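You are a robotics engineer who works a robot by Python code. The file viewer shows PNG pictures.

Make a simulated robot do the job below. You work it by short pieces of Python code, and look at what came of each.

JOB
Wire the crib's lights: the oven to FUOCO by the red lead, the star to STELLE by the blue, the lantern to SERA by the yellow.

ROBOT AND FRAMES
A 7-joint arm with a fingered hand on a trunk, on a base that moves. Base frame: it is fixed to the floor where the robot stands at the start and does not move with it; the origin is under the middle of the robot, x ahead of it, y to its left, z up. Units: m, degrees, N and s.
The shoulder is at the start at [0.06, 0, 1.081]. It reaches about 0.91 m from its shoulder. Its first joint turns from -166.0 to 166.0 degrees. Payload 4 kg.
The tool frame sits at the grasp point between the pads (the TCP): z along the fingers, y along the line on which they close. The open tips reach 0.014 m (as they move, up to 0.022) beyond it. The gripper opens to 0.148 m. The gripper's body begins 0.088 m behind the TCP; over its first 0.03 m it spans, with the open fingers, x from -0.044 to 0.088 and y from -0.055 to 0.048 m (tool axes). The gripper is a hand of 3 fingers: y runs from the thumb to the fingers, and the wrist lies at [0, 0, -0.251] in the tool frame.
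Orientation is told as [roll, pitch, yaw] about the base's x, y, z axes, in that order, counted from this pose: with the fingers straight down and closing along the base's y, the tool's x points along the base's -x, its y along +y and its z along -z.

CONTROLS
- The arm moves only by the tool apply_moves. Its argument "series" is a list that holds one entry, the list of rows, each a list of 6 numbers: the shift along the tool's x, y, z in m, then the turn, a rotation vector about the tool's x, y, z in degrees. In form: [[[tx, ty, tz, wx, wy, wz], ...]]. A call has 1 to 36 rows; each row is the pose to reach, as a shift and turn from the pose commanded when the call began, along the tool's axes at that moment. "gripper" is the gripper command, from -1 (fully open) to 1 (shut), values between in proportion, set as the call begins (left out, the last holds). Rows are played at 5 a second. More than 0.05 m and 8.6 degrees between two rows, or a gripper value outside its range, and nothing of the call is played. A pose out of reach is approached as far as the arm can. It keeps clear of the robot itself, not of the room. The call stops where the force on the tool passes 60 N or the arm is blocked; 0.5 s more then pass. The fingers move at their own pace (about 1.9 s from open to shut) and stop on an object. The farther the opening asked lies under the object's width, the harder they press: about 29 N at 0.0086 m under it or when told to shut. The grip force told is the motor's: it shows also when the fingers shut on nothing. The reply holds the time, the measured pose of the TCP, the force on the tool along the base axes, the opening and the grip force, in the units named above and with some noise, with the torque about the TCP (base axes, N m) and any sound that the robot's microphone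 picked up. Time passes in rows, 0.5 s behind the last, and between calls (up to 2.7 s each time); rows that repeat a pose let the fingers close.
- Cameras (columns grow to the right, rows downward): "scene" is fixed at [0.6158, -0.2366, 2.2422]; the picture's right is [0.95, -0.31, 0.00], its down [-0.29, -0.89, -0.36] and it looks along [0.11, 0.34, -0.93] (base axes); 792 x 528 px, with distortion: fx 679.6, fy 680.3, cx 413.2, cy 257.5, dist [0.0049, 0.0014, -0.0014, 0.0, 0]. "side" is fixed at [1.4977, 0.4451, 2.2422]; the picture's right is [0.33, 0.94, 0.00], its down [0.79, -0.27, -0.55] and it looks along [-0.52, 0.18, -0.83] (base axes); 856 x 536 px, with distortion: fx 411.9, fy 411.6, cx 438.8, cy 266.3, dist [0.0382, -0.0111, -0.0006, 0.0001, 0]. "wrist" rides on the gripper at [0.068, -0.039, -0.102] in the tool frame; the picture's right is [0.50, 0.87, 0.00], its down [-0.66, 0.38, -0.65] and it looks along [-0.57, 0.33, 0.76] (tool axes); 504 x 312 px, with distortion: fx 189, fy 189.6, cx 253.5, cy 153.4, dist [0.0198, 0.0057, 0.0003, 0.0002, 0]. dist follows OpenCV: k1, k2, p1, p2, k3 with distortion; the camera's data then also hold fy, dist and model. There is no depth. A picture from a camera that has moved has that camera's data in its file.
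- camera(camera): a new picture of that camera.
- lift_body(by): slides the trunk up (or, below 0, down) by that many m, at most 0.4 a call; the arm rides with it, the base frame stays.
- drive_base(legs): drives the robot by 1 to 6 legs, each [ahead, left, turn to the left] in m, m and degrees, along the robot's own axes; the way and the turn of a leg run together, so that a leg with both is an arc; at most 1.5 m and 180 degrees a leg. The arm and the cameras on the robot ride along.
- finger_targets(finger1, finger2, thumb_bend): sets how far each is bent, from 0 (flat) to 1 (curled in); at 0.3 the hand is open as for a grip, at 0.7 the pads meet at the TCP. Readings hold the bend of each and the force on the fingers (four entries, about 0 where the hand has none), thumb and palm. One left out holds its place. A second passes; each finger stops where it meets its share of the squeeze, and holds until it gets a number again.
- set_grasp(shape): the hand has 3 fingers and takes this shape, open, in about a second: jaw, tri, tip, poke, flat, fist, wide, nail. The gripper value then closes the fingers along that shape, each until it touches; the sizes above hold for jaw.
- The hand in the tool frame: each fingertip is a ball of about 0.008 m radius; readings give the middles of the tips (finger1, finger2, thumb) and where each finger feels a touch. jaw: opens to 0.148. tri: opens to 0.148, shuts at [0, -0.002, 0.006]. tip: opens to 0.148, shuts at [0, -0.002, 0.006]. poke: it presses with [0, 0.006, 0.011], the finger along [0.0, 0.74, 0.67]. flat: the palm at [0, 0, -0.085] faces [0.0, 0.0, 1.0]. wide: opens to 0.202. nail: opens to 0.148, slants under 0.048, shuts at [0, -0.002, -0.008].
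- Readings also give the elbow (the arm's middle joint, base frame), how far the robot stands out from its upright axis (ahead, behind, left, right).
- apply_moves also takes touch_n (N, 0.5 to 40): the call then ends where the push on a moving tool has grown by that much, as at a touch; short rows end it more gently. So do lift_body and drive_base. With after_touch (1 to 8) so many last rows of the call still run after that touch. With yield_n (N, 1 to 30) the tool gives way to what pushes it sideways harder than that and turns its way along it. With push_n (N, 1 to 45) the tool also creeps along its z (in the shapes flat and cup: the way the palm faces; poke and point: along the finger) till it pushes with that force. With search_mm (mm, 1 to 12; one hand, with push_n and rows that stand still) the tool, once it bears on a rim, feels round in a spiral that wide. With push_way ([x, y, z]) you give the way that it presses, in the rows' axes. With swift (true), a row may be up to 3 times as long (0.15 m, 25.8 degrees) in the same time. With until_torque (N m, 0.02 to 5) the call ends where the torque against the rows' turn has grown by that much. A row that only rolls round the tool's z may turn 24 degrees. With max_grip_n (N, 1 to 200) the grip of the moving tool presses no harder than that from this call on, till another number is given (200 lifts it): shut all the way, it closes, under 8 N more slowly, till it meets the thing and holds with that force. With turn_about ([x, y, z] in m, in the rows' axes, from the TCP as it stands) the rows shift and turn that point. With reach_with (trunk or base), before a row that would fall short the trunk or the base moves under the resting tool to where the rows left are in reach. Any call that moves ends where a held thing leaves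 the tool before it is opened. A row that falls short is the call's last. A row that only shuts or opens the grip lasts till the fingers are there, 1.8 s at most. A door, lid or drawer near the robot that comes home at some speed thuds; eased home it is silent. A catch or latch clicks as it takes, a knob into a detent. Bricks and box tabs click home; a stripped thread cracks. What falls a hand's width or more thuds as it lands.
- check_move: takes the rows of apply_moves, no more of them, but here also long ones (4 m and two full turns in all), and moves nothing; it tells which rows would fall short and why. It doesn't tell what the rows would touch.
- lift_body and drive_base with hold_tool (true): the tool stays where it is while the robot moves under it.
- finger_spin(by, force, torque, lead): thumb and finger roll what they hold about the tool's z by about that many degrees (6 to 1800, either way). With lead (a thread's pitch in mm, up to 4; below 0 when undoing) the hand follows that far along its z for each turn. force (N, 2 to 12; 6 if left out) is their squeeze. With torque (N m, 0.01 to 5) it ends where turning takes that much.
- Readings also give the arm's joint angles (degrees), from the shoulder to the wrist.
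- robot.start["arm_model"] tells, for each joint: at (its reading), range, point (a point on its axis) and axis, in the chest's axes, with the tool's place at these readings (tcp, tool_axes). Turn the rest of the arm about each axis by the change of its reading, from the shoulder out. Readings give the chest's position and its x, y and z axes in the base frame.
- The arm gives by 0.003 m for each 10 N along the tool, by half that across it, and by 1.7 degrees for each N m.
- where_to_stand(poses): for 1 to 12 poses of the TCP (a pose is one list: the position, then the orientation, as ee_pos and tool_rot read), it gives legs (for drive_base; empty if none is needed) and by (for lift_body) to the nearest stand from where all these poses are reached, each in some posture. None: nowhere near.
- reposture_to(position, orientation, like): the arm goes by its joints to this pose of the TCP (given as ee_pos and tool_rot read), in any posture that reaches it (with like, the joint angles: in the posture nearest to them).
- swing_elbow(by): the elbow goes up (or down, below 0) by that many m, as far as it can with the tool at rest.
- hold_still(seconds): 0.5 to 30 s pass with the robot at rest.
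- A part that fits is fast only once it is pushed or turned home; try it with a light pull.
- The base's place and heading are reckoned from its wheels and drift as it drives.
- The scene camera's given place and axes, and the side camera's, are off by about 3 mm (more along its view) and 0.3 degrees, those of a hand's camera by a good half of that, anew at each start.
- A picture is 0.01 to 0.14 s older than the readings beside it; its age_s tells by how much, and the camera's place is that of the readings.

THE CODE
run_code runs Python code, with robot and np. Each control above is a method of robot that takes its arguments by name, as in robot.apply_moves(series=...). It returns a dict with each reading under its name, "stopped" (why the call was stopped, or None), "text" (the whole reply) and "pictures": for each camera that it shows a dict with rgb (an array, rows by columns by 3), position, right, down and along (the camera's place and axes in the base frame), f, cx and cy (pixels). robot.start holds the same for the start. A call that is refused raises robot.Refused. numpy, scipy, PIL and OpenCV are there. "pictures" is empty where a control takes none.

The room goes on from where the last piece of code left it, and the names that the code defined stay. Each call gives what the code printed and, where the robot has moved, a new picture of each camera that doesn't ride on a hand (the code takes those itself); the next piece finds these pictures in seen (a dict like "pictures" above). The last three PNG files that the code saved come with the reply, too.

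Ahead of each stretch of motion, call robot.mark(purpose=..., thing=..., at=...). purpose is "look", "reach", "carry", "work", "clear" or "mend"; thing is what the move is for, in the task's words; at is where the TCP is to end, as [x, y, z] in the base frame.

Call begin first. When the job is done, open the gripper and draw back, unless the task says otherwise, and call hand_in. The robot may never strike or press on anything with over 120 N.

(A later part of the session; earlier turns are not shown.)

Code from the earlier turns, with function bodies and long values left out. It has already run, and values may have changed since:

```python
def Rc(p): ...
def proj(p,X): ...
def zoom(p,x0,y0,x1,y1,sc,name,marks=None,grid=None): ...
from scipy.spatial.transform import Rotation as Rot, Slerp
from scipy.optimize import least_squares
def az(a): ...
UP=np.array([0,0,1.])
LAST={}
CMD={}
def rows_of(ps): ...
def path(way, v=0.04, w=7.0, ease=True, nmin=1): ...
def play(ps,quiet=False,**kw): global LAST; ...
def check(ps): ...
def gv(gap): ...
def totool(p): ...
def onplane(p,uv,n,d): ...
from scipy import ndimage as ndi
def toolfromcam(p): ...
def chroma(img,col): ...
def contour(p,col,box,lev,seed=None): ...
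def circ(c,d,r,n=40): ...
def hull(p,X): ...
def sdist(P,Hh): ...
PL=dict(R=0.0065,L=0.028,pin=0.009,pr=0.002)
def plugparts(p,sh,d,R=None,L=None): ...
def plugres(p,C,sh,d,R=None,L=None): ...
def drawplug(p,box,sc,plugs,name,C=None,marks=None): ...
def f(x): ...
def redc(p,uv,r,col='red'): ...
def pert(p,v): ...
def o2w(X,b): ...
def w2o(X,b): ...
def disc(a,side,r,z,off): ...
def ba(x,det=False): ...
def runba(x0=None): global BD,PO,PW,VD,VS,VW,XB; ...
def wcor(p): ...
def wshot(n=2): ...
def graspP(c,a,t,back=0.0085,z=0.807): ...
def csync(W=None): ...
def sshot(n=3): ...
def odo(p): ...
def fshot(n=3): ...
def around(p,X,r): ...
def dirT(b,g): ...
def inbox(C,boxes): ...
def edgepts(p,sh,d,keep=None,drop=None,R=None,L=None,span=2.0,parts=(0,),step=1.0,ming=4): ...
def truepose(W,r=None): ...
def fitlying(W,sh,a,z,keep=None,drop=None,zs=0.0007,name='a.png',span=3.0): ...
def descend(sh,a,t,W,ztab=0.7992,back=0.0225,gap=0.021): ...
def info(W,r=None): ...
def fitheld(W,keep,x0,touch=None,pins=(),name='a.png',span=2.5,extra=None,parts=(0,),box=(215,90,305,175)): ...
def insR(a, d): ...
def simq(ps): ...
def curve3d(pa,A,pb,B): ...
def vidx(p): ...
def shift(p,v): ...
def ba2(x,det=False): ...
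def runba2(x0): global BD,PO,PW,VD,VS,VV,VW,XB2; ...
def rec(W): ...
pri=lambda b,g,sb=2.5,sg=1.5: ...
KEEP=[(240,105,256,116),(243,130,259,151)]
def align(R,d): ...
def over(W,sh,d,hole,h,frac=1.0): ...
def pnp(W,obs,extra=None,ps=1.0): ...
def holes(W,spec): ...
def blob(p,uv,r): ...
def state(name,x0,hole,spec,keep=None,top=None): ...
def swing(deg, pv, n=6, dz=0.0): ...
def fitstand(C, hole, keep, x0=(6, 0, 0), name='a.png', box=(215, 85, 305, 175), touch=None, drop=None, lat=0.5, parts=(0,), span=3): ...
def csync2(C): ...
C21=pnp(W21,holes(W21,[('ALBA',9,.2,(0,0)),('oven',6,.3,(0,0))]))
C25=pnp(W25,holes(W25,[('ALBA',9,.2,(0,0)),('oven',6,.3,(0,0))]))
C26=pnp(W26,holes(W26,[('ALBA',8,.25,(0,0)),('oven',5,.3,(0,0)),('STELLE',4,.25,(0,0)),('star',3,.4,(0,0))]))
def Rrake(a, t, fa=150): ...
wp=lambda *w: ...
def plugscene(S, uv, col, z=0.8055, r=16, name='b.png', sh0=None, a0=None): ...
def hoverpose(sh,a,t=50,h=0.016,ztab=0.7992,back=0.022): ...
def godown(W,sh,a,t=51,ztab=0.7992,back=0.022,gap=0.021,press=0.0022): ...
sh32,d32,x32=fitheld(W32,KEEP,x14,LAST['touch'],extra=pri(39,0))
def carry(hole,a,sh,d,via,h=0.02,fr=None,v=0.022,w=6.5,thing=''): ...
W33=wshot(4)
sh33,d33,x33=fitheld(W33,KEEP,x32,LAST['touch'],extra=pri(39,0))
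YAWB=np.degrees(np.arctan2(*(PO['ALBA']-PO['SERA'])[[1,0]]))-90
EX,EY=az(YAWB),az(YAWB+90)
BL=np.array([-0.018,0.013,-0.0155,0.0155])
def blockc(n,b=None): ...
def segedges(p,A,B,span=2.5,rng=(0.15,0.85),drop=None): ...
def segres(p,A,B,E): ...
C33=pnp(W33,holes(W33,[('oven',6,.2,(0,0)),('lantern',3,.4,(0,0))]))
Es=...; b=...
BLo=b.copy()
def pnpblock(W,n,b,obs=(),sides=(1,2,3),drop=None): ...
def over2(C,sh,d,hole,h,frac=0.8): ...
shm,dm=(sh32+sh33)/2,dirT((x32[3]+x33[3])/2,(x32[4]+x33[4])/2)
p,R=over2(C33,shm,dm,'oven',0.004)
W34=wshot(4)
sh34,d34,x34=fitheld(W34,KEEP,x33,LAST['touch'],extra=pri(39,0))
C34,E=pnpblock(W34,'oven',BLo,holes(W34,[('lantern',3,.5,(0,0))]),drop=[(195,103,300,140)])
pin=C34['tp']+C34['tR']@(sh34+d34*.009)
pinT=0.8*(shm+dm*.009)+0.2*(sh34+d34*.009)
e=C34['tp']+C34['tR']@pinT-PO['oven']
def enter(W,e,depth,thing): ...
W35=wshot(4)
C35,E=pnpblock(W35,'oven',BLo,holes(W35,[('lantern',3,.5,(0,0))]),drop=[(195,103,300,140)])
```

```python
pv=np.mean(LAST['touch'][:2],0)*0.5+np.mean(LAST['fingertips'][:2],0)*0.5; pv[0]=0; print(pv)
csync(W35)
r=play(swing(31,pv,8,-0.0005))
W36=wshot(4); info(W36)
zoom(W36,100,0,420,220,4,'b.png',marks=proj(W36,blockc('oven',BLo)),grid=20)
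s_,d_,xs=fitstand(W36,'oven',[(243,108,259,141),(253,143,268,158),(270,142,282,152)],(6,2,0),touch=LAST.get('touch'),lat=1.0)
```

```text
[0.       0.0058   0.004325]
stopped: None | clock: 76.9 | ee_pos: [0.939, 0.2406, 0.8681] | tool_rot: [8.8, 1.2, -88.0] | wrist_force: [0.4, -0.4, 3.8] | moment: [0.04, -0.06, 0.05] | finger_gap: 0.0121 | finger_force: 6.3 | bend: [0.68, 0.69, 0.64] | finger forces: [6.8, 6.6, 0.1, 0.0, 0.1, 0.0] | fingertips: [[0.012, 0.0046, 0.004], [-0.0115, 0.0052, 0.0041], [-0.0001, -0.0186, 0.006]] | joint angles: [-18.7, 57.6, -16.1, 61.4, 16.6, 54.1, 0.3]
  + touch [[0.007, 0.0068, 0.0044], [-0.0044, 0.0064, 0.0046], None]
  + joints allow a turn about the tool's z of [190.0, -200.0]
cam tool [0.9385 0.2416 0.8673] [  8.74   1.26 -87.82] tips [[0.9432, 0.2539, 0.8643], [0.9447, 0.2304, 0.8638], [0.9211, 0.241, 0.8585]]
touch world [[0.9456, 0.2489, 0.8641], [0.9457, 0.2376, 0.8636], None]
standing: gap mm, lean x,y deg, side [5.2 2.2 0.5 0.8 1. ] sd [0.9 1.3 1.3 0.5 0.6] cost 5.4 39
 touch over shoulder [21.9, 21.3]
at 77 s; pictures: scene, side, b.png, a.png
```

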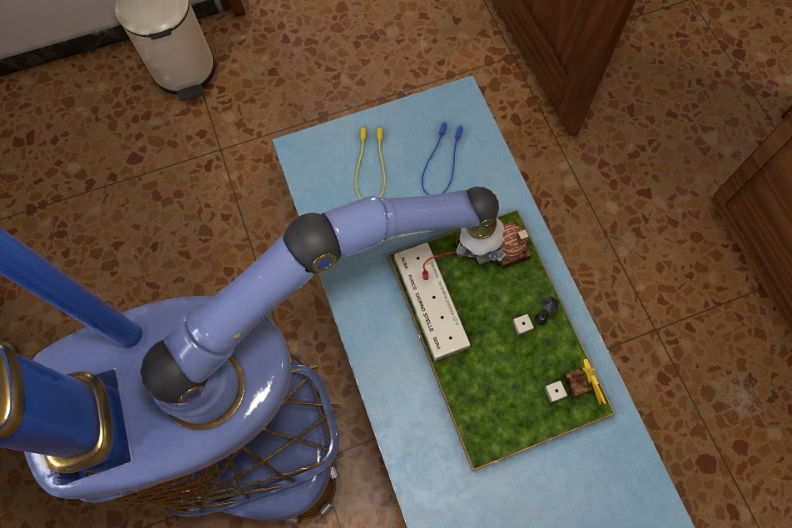

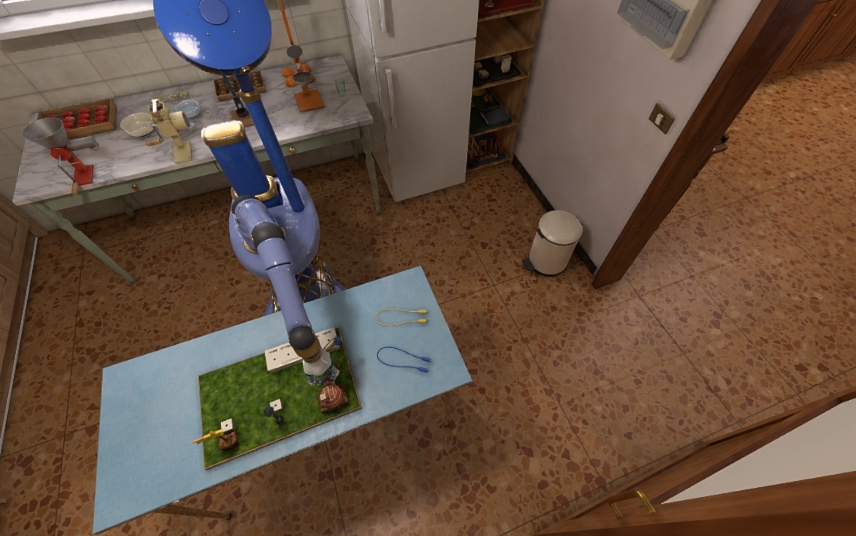

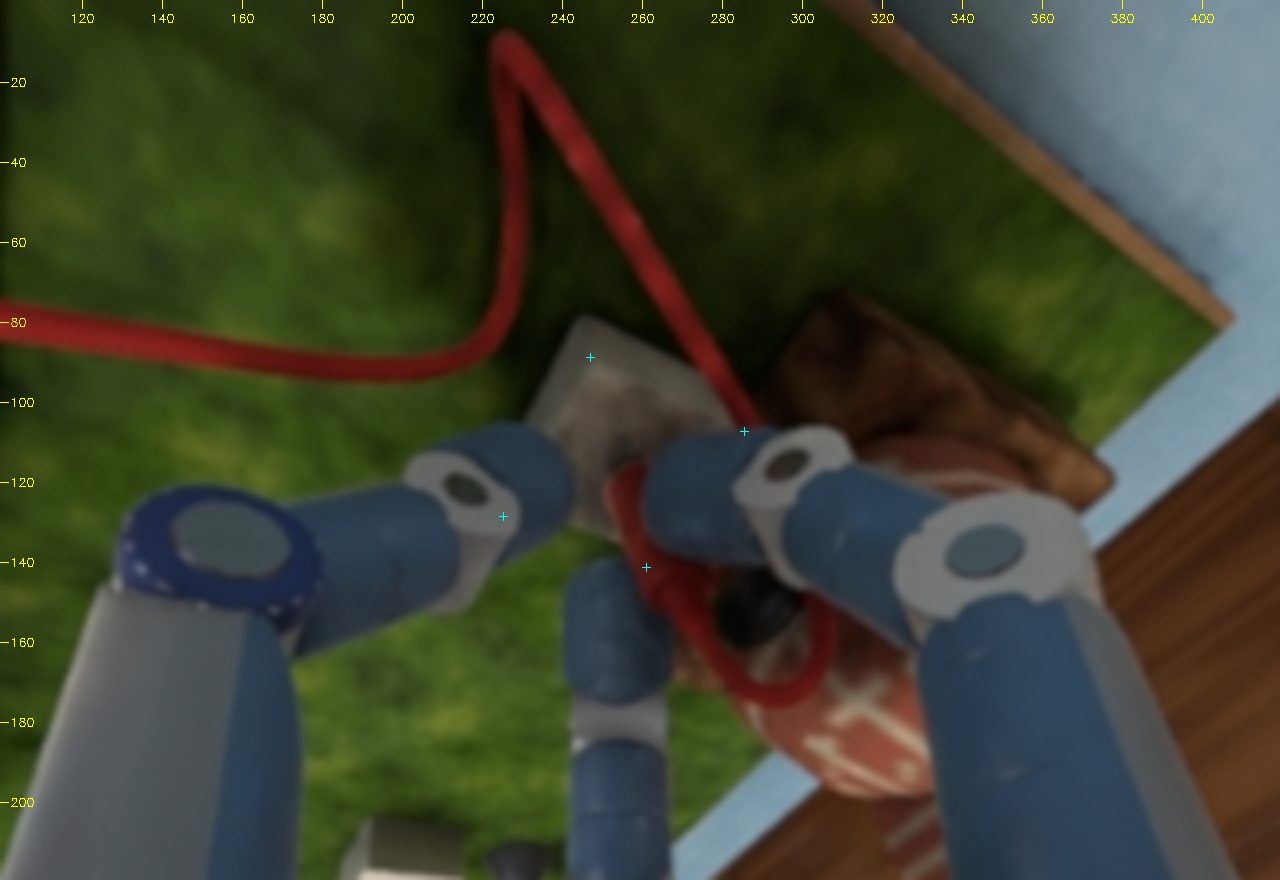

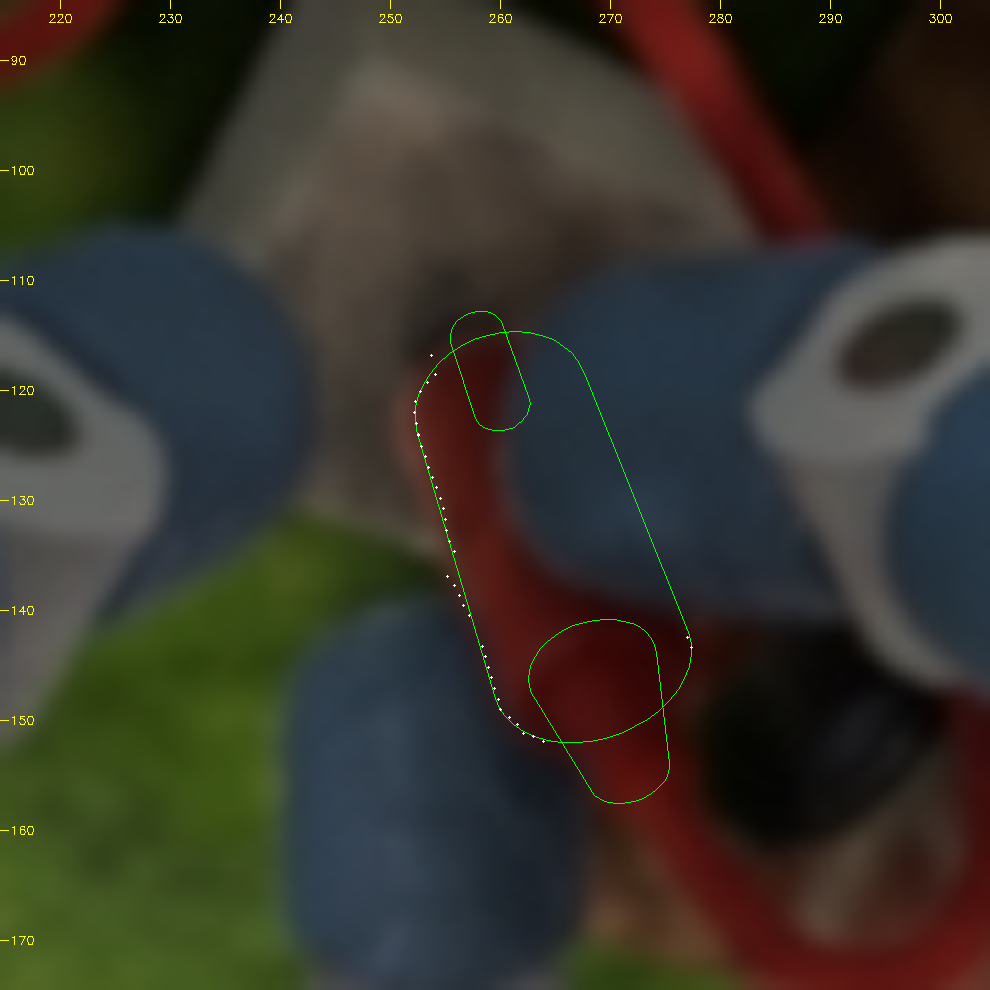

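```python
def cage(W,target,lean_by=3,gap=0.018):
    csync(W); R=swing(lean_by,np.zeros(3),1)[0][1] if lean_by else CMD['R']
    p=np.array(target)-R@np.array([0,0,0.006])
    return play([(CMD['p'],CMD['R'])]+path([(p,R)],v=0.0025,w=2,ease=False),gripper=gv(gap))
r=cage(W36,PO['oven']+[0.0008,0.0008,0.026])
W37=wshot(4); info(W37)
s_,d_,xs=fitstand(W37,'oven',[(240,106,268,143),(240,143,290,165)],(5.5,3,0),box=(220,90,310,180),lat=1.0)
```

```text
stopped: None | clock: 78.2 | ee_pos: [0.9435, 0.2426, 0.8685] | tool_rot: [5.4, 1.2, -87.9] | wrist_force: [0.5, 0.0, 0.5] | moment: [-0.01, 0.03, 0.01] | finger_gap: 0.0181 | finger_force: 0.1 | bend: [0.65, 0.65, 0.65] | finger forces: [0.1, 0.1, 0.1, 0.1, 0.0, 0.0] | fingertips: [[0.0153, 0.0102, 0.0057], [-0.0151, 0.0085, 0.0058], [0.0, -0.0167, 0.0063]] | joint angles: [-17.5, 61.7, -16.0, 52.6, 16.3, 61.8, 1.4]
  + joints allow a turn about the tool's z of [180.0, -190.0]
cam tool [0.9432 0.242  0.8668] [  5.45   1.23 -87.98] tips [[0.9534, 0.2578, 0.8624], [0.9527, 0.2274, 0.8615], [0.9272, 0.2417, 0.8589]]
standing: gap mm, lean x,y deg, side [ 4.4 11.9  2.8 -1.7 -0.8] sd [1.7 2.1 1.9 0.8 0.6] cost 13.0 44
at 79 s; pictures: scene, side, a.png
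```

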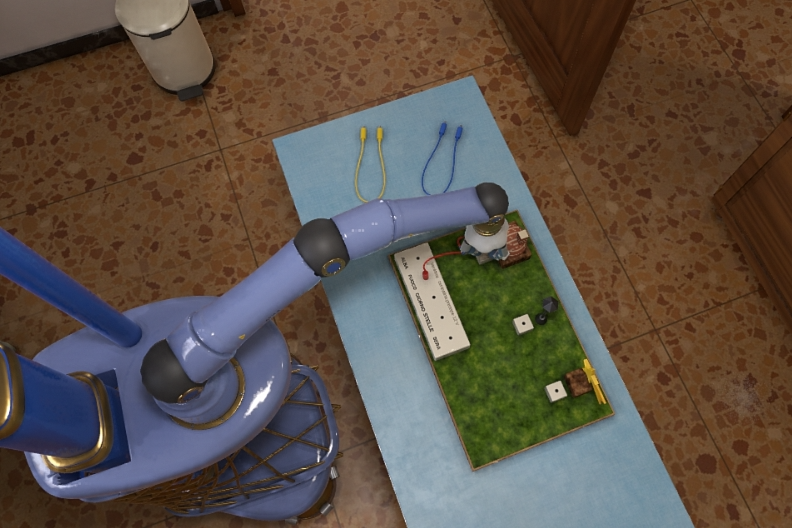

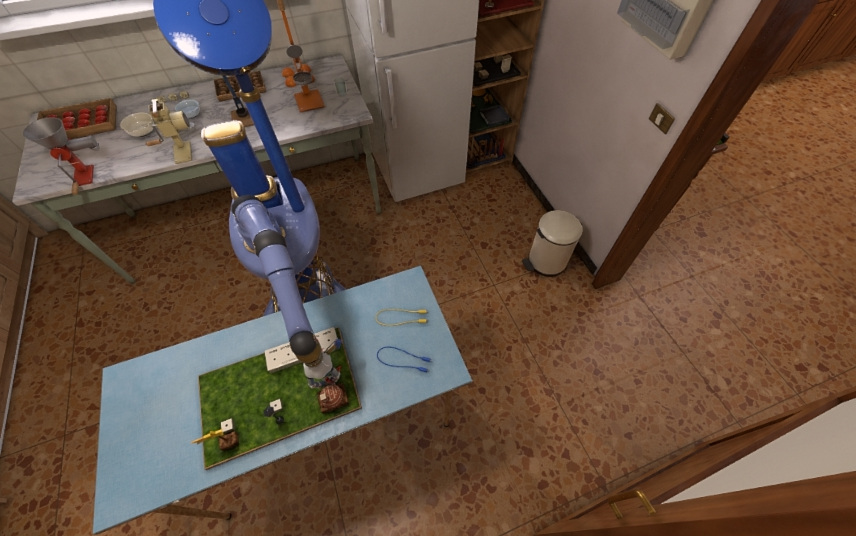

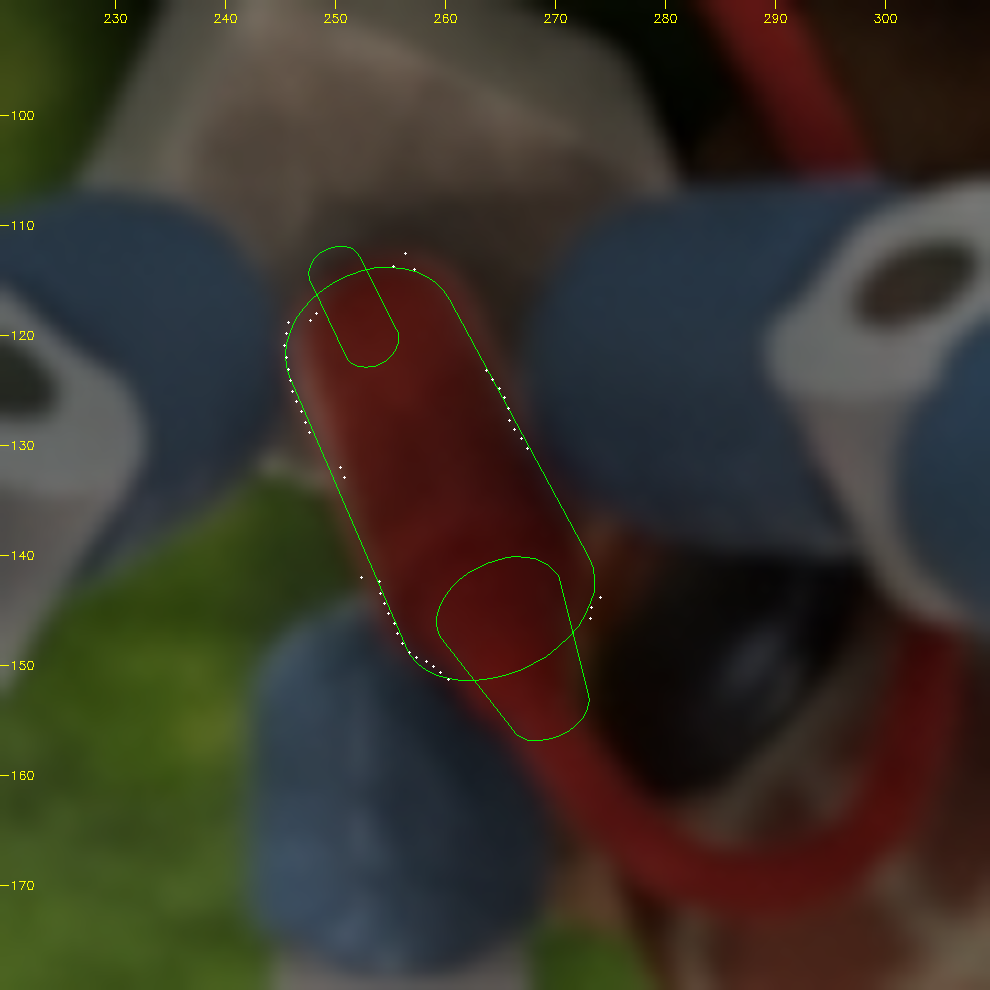

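```python
csync(W37)
r=play([(CMD['p']+[0.0025,0.0003,0],CMD['R'])],quiet=True)
r=play([(CMD['p'],CMD['R'])],gripper=1)
W38=wshot(4); info(W38)
def gripc(W):
    t=np.array(LAST['touch'],float); A=2*(t[1:,:2]-t[0,:2]); c=np.linalg.solve(A,(t[1:,:2]**2).sum(1)-(t[0,:2]**2).sum()); c=0.5*c+0.5*np.array([t[:2,0].mean(),(t[:2,1].mean()*2+t[2,1])/3])
    return W['tp']+W['tR']@np.r_[c,t[:,2].mean()]
print('grip-hole',((gripc(W38)-PO['oven'])*1000).round(1))
_=drawplug(W38,(220,90,310,180),11,[(PO['oven']+[0,0,0.005],-UP)],'a.png',marks=proj(W38,blockc('oven',BLo)))
```

```text
stopped: None | clock: 80.2 | ee_pos: [0.9475, 0.2427, 0.8677] | tool_rot: [5.4, 1.2, -87.9] | wrist_force: [-1.7, 0.1, -0.4] | moment: [0.02, 0.01, 0.03] | finger_gap: 0.0069 | finger_force: 20.1 | bend: [0.68, 0.69, 0.68] | finger forces: [14.4, 12.3, 0.0, 0.0, 14.7, 0.0] | fingertips: [[0.0107, 0.0062, 0.0059], [-0.0093, 0.0044, 0.0058], [0.0008, -0.0121, 0.0059]] | joint angles: [-17.3, 62.5, -15.9, 51.2, 16.3, 62.5, 1.6]
  + mean force [-0.29, -0.09, 0.67]
  + touch [[0.006, 0.0046, 0.0051], [-0.0051, 0.003, 0.0057], [-0.0002, -0.0067, 0.0065]]
  + joints allow a turn about the tool's z of [180.0, -190.0]
cam tool [0.9465 0.2421 0.8658] [  5.44   1.18 -88.  ] tips [[0.9528, 0.2531, 0.8608], [0.9517, 0.233, 0.8603], [0.935, 0.2426, 0.8588]]
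touch world [[0.9513, 0.2483, 0.8613], [0.9502, 0.2372, 0.8604], [0.9404, 0.2418, 0.8587]]
grip-hole [ 2.3  0.6 23.1]
at 80 s; pictures: scene, side, a.png
```

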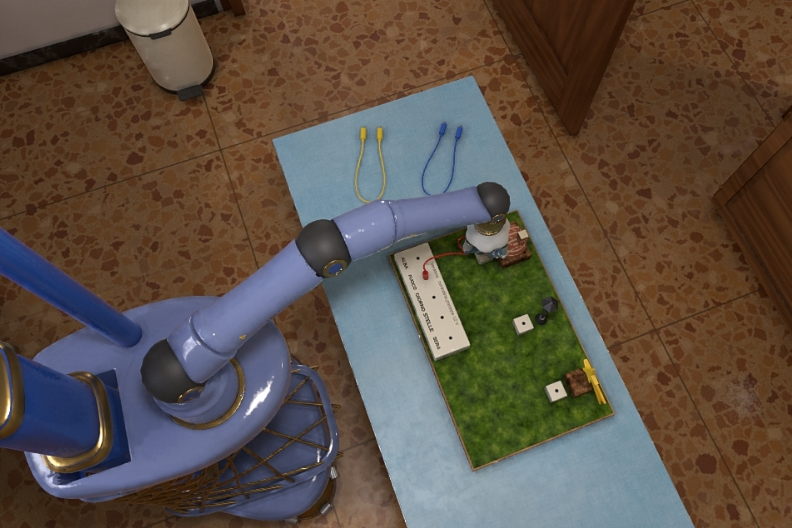

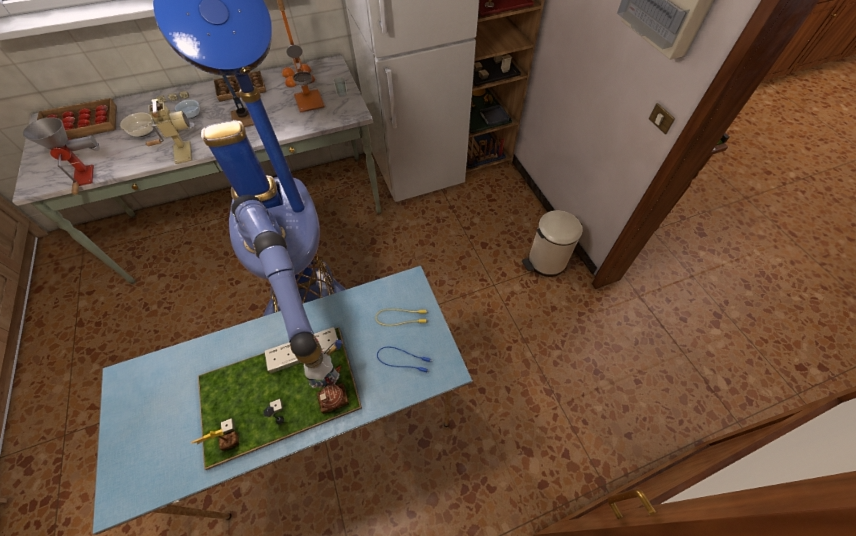

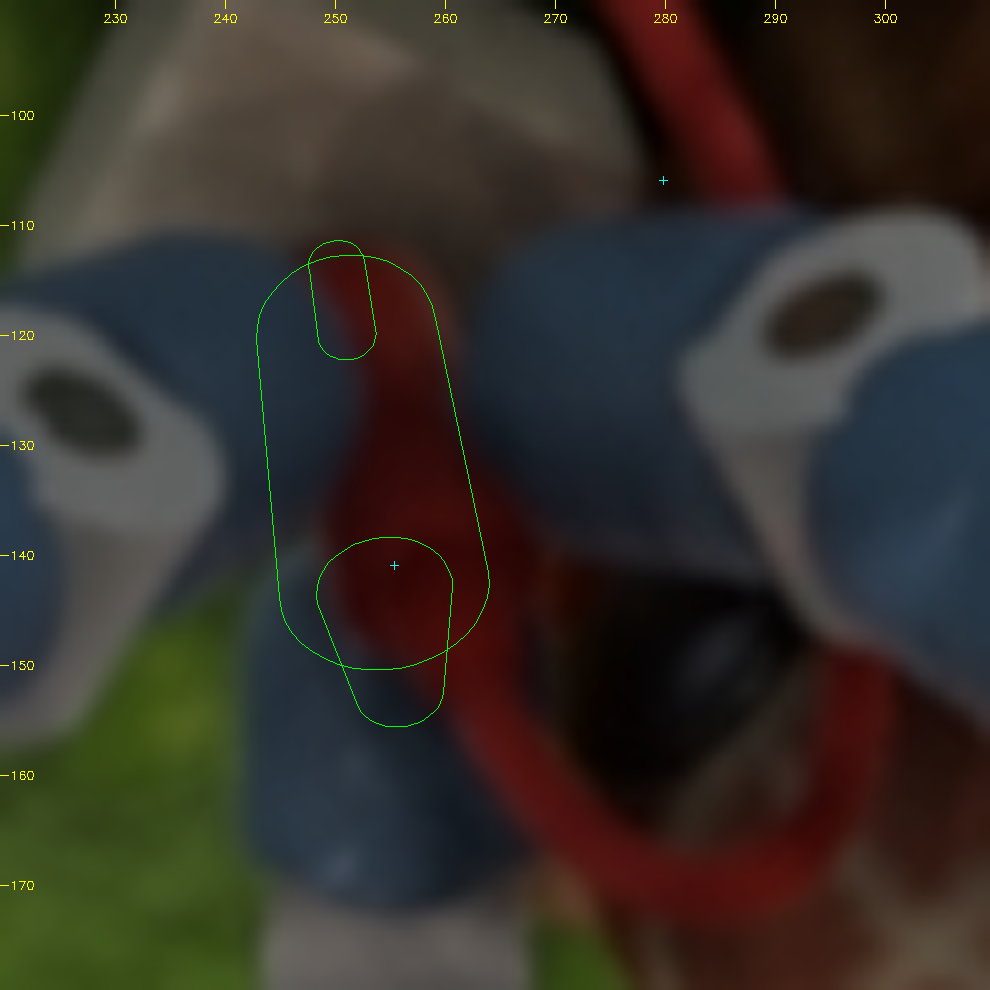

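```python
def presshome(W,hole,lean,total=0.0165):
    # lean: the plug's lean (x,y) in degrees, taken out about the pin while the press begins
    csync(W); P=PO[hole]+[0,0,-0.002]; rv=np.radians([lean[1],-lean[0],0]); out=[]
    for u,z in [(0.5,0.0003),(1,0.001)]+[(1,z) for z in np.arange(0.0035,total,0.0025)]+[(1,total)]*3:
        Q=Rot.from_rotvec(rv*u).as_matrix(); out.append((P+Q@(CMD['p']-P)-[0,0,z],Q@CMD['R']))
    return play(out,touch_n=32)
robot.mark(purpose='work',thing='red lead, second plug pressed home in the oven socket',at=[0.944,0.242,0.860])
r=presshome(W38,'oven',(3.8,0.5))
W39=wshot(4); info(W39); print('down',((W38['tp']-W39['tp'])*1000).round(1))
_=drawplug(W39,(220,90,310,180),11,[(PO['oven'],-UP)],'a.png',marks=proj(W39,blockc('oven',BLo)))
```

```text
stopped: None | clock: 82.5 | ee_pos: [0.9442, 0.2409, 0.8605] | tool_rot: [9.3, 1.7, -87.9] | wrist_force: [-6.2, -1.4, 15.5] | moment: [-0.03, 0.11, -0.02] | finger_gap: 0.008 | finger_force: 29.2 | bend: [0.68, 0.69, 0.68] | finger forces: [29.5, 29.9, 0.0, 0.0, 34.0, 0.0] | fingertips: [[0.0095, 0.0071, 0.0063], [-0.0083, 0.0055, 0.0047], [0.0003, -0.0091, 0.0053]] | joint angles: [-18.0, 59.1, -15.4, 59.8, 16.9, 53.5, 0.1]
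  + mean force [-4.34, -1.15, 15.37]
  + touch [[0.0061, 0.0043, 0.005], [-0.0048, 0.0041, 0.0049], [-0.0001, -0.0059, 0.006]]
  + joints allow a turn about the tool's z of [190.0, -200.0]
  + heard snap
cam tool [0.944  0.2426 0.8601] [  9.36   1.76 -87.84] tips [[0.9517, 0.2526, 0.8553], [0.9505, 0.2347, 0.8561], [0.9359, 0.2428, 0.8534]]
touch world [[0.9488, 0.2491, 0.8561], [0.949, 0.2382, 0.8558], [0.9392, 0.2426, 0.8532]]
down [ 2.5 -0.6  5.7]
at 83 s; pictures: scene, side, a.png
```

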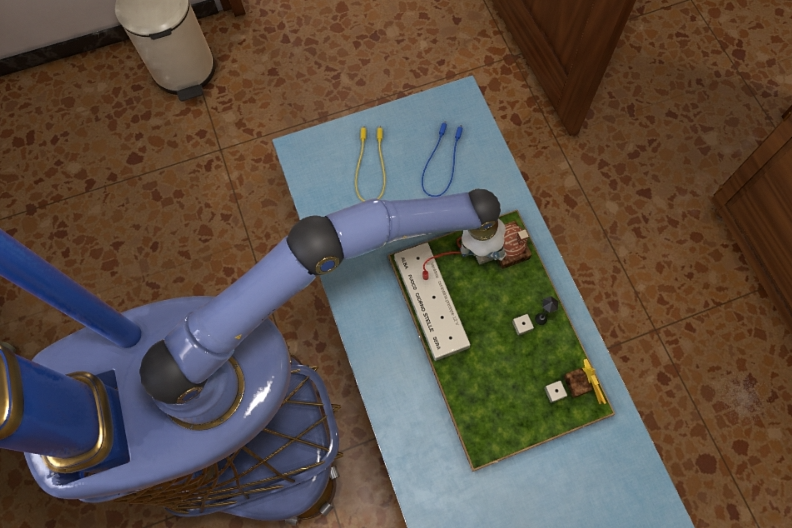

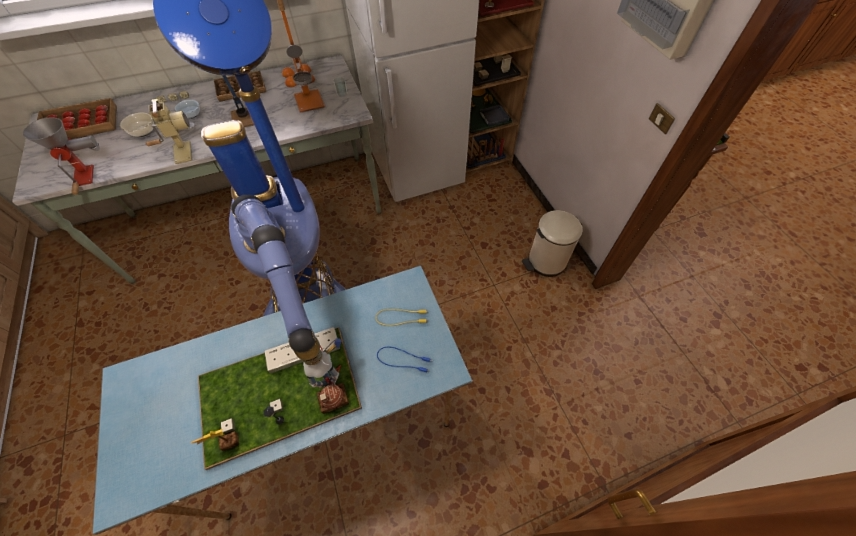

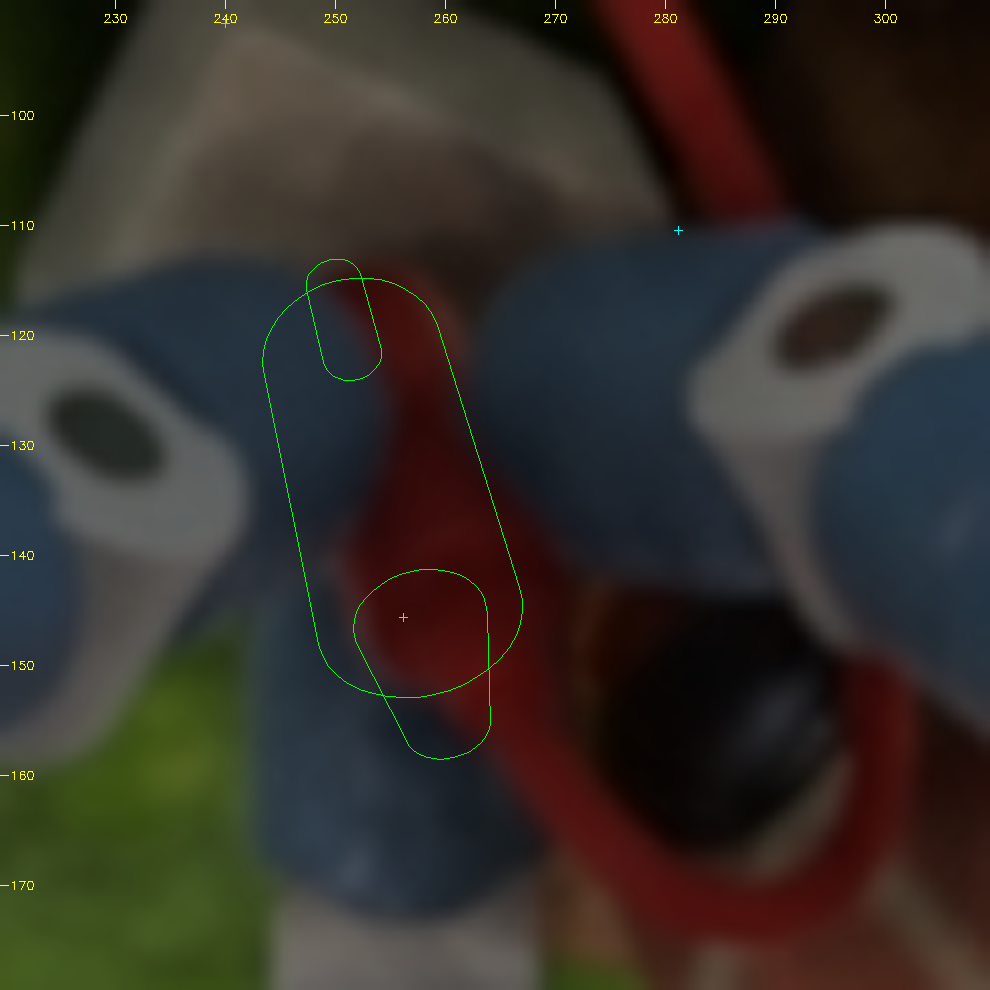

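```python
def lightpull(side=(0,0)):
    f=LAST.get('mean force',LAST['wrist_force']); up=f[2]*0.00066+0.0028; p0=CMD['p'].copy(); s=np.array([side[0],side[1],0])
    return play([(p0+s*u+[0,0,up*u],CMD['R']) for u in (0.35,0.7,0.92,1,1,1)])
r=lightpull((-0.0004,0))
W40=wshot(3); info(W40); print('up',((W40['tp']-W39['tp'])*1000).round(1))
_=drawplug(W40,(220,90,310,180),11,[(PO['oven'],-UP)],'a.png')
S40,D40=fshot(4)
sb1,ab1=plugscene(S40,(442,128),'blue',a0=57,r=9,name='b.png'); sb2,ab2=plugscene(S40,(458,132),'blue',a0=57,r=9,name='c.png'); print(PO['b1'],PO['b2'])
```

```text
stopped: None | clock: 83.8 | ee_pos: [0.9454, 0.2408, 0.8622] | tool_rot: [9.0, 1.6, -88.0] | wrist_force: [-3.3, 0.8, -1.4] | moment: [-0.01, 0.07, -0.03] | finger_gap: 0.0076 | finger_force: 29.4 | bend: [0.68, 0.69, 0.68] | finger forces: [27.4, 26.2, 0.0, 0.0, 29.5, 0.1] | fingertips: [[0.0095, 0.0071, 0.0063], [-0.0095, 0.0046, 0.0056], [0.0003, -0.0091, 0.0053]] | joint angles: [-18.1, 58.8, -15.5, 59.9, 16.6, 53.9, 0.3]
  + mean force [-2.96, 0.1, -1.65]
  + touch [[0.0063, 0.0037, 0.0047], [-0.0048, 0.0034, 0.005], [0.0001, -0.0064, 0.0059]]
  + joints allow a turn about the tool's z of [190.0, -200.0]
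cam tool [0.9449 0.2428 0.8615] [  9.02   1.65 -87.88] tips [[0.9525, 0.2527, 0.8567], [0.9506, 0.2336, 0.8564], [0.9367, 0.243, 0.8549]]
touch world [[0.949, 0.2494, 0.8576], [0.9492, 0.2383, 0.857], [0.9395, 0.2429, 0.8547]]
up [0.9 0.2 1.4]
plug shoulder [0.976  0.5986 0.8055] azimuth 55.7
plug shoulder [1.009  0.5764 0.8055] azimuth 57.1
[0.96840495 0.58800976 0.80535298] [1.00149376 0.56587415 0.80535344]
at 84 s; pictures: scene, side, a.png, b.png, c.png
```

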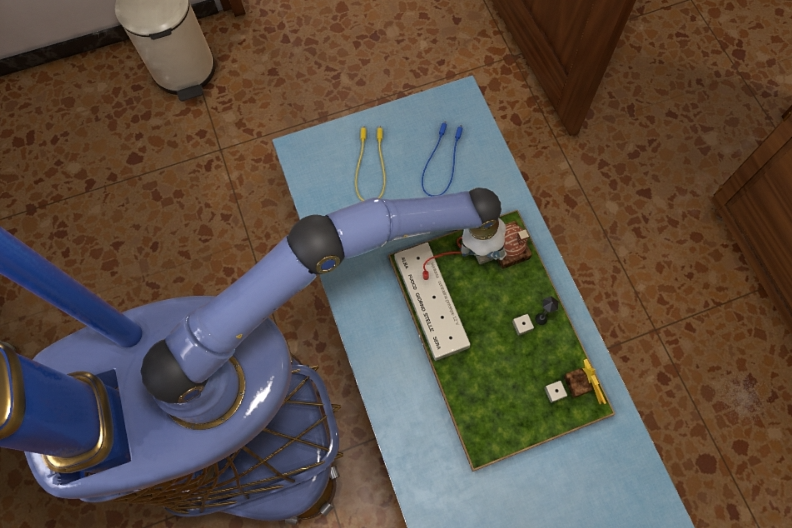

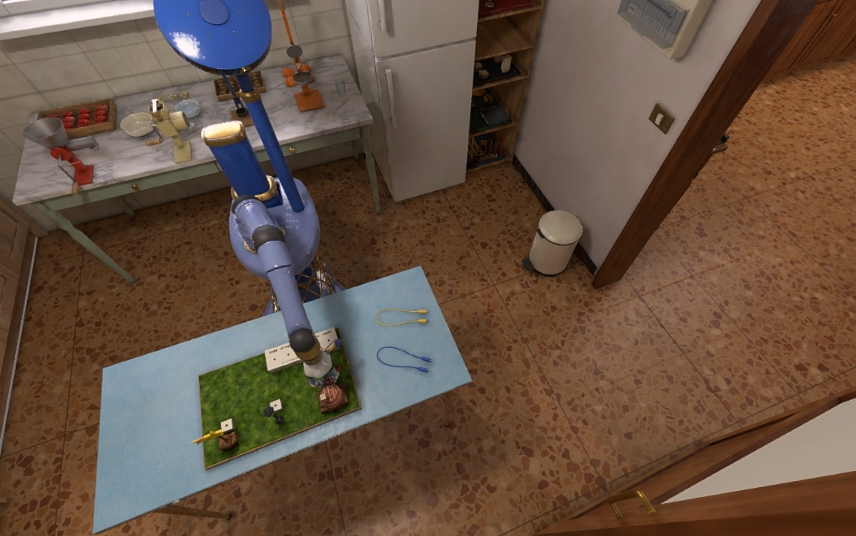

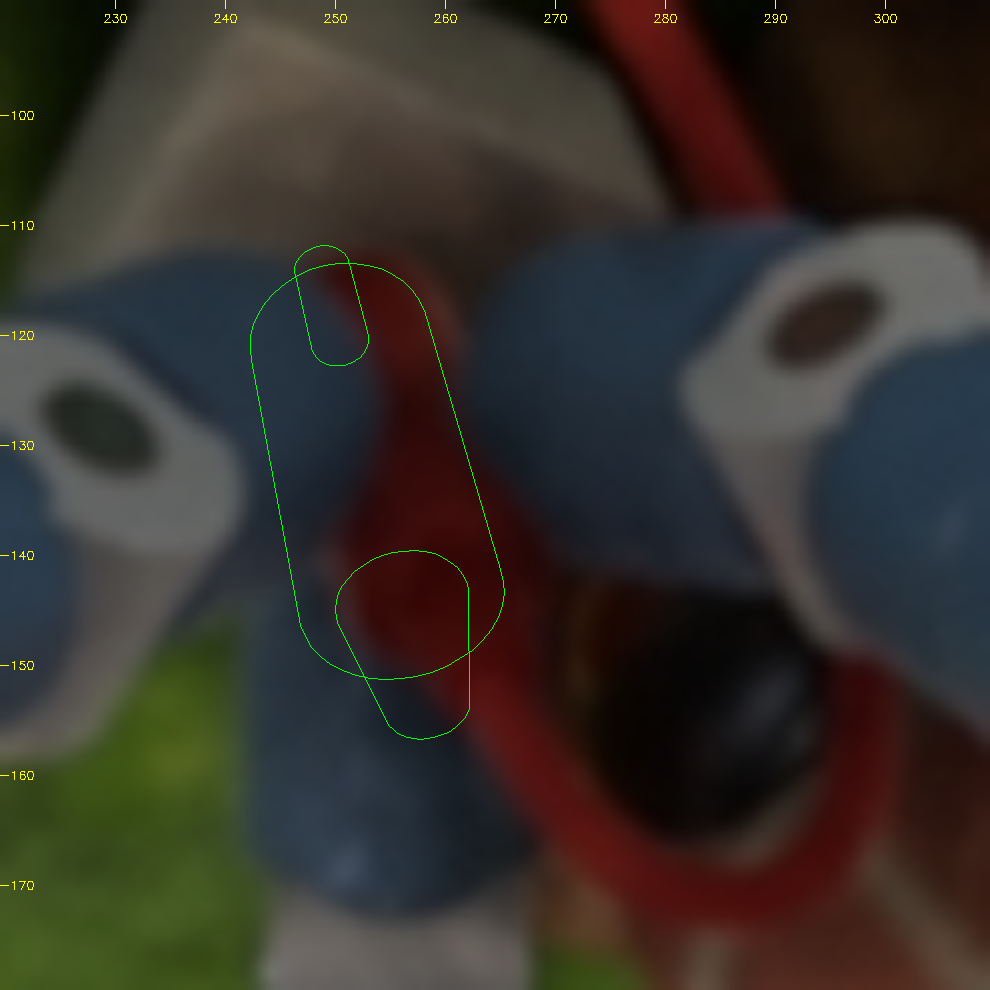

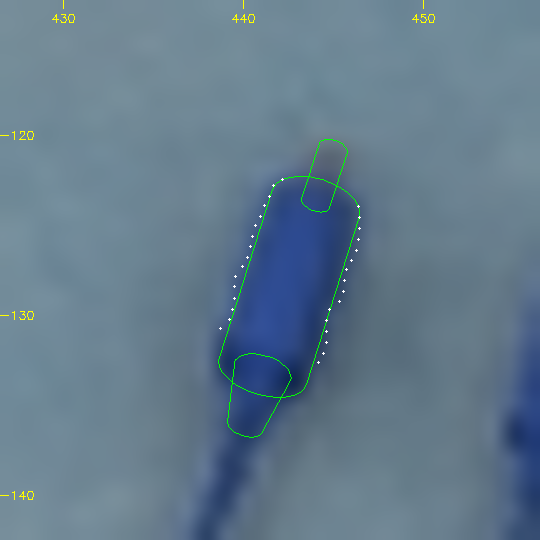

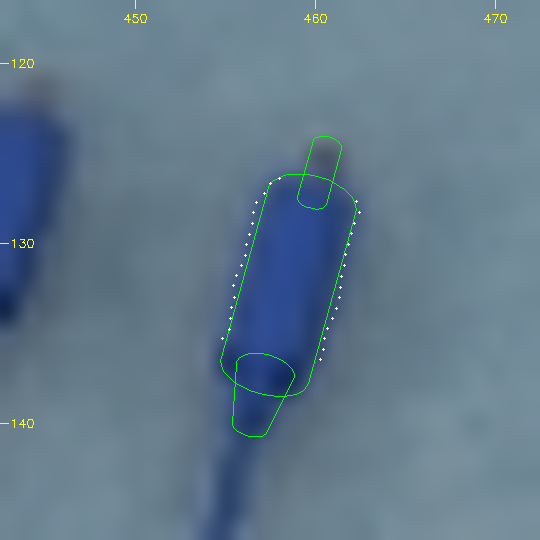

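```python
csync(W40); p0=CMD['p'].copy(); R_=CMD['R']
pb,Rb=hoverpose(sb1,56.5,51,h=0.018)
Rm=Slerp([0,1],Rot.from_matrix([R_,Rb]))([0.05,0.6,0.92]).as_matrix()
out=[(p0+[-0.0005,0,-0.001],R_)]*2+path([(p0+[-0.001,0,0.02],R_),(p0+[-0.018,0,0.05],R_),(p0+[-0.04,0.01,0.12],Rm[0])],v=0.013,w=5)
on=[(np.array([0.92,0.42,0.97]),Rm[1]),(pb+[-0.012,-0.02,0.04],Rm[2]),(pb,Rb)]
sv=dict(CMD); CMD['p'],CMD['R']=out[-1]; ps=path(on,v=0.03,w=7.5); CMD.update(sv); print(len(out),len(ps),simq(out+ps))
print(robot.check_move(series=[rows_of((out[2::2]+ps+[hoverpose(sb1,56.5,51,h=-0.003)])[:36])])['text'])
robot.mark(purpose='clear',thing='red lead, plug in the oven socket',at=[float(v) for v in out[-1][0]])
r=play(out,gripper=gv(0.020))
W41=wshot(3); _=zoom(W41,0,0,504,312,3,'a.png',marks=proj(W41,[PO['oven'],PO['FUOCO']]))
```

```text
14 20 (array([-30.,  74.,  -4.,  50.,  73.,  25.,  94.]), np.float64(0.0))
every row is in reach
fingertips at the last pose, as now bent (base frame): [[0.972, 0.575, 0.808], [0.957, 0.586, 0.81], [0.969, 0.589, 0.822]]
stopped: None | clock: 87.0 | ee_pos: [0.9043, 0.2517, 0.9845] | tool_rot: [7.7, 4.4, -93.1] | wrist_force: [-0.5, -0.3, -0.8] | moment: [-0.01, 0.01, -0.01] | finger_gap: 0.0203 | finger_force: 0.0 | bend: [0.65, 0.65, 0.64] | finger forces: [0.2, 0.1, 0.0, 0.0, 0.1, 0.0] | fingertips: [[0.0163, 0.0093, 0.0064], [-0.0154, 0.0093, 0.0062], [0.0003, -0.0182, 0.006]] | joint angles: [-21.7, 44.0, -18.7, 66.2, 17.4, 63.8, 5.7]
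  + joints allow a turn about the tool's z of [180.0, -200.0]
at 87 s; pictures: scene, side, a.png
```

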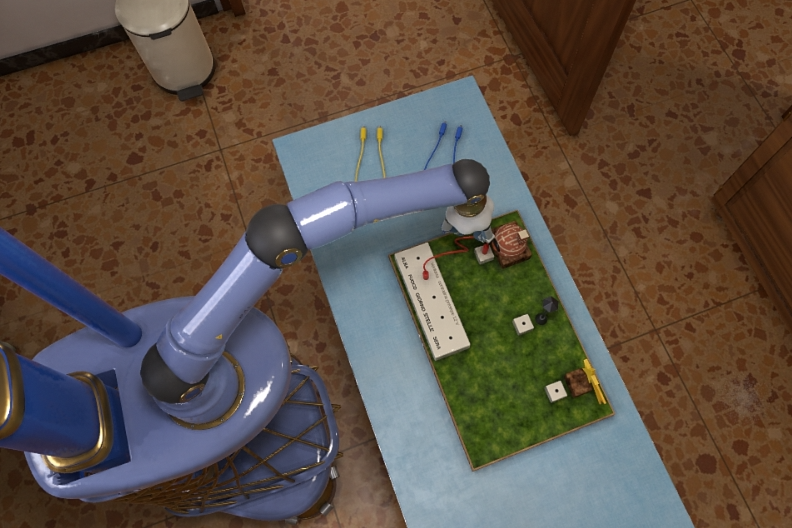

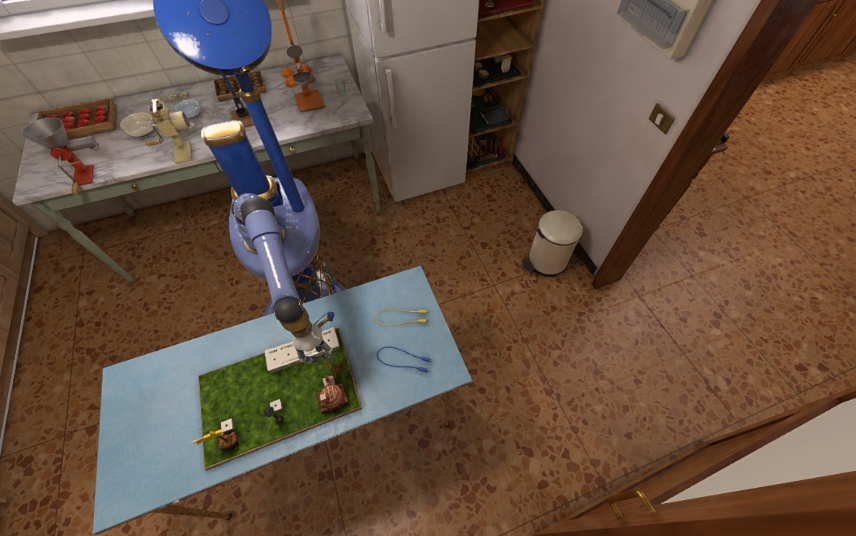

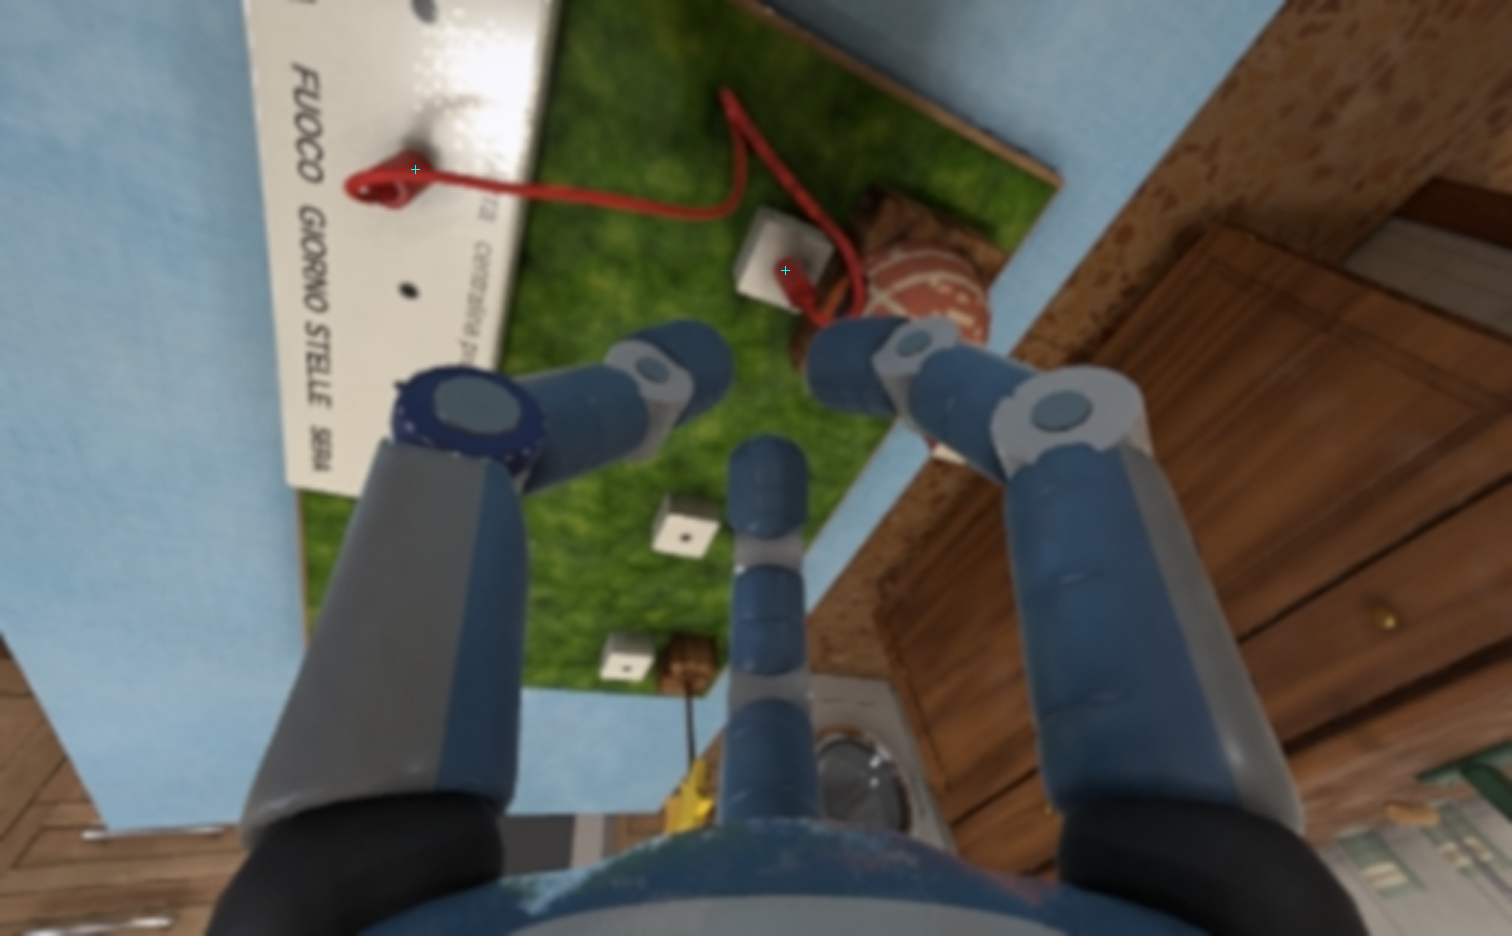

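```python
csync(W41)
robot.mark(purpose='reach',thing='blue lead, first plug',at=[float(v) for v in pb-[0,0,0.018]])
r=play(path(on,v=0.03,w=7.5),gripper=gv(0.028))
W42=wshot(4); tips=info(W42)
_=drawplug(W42,(200,40,360,190),6,[(sb1,az(56.5)),(sb2,az(57))],'b.png',marks=proj(W42,tips))
sbw,abw=fitlying(W42,sb1,56.5,0.8055,keep=[(245,100,271,118),(245,118,270,140),(266,138,283,158)],name='a.png',span=4)
```

```text
stopped: None | clock: 91.4 | ee_pos: [0.9648, 0.5807, 0.8363] | tool_rot: [-50.8, -0.3, 146.3] | wrist_force: [0.3, 0.1, -1.1] | moment: [-0.01, -0.02, 0.0] | finger_gap: 0.0278 | finger_force: 0.0 | bend: [0.63, 0.62, 0.62] | finger forces: [0.0, 0.1, 0.0, 0.0, 0.0, 0.0] | fingertips: [[0.0196, 0.0112, 0.0065], [-0.0189, 0.0111, 0.0067], [0.0001, -0.0219, 0.0057]] | joint angles: [-30.7, 74.1, -5.8, 48.7, 72.9, 25.8, 95.7]
  + joints allow a turn about the tool's z of [80.0, -340.0]
cam tool [0.9638 0.5823 0.8356] [-50.88  -0.34 146.24] tips [[0.9789, 0.5698, 0.8227], [0.947, 0.5913, 0.8229], [0.974, 0.5974, 0.849]]
lying [973.9 601.  805.5  57.3] 0.18 46
at 91 s; pictures: scene, side, b.png, a.png
```

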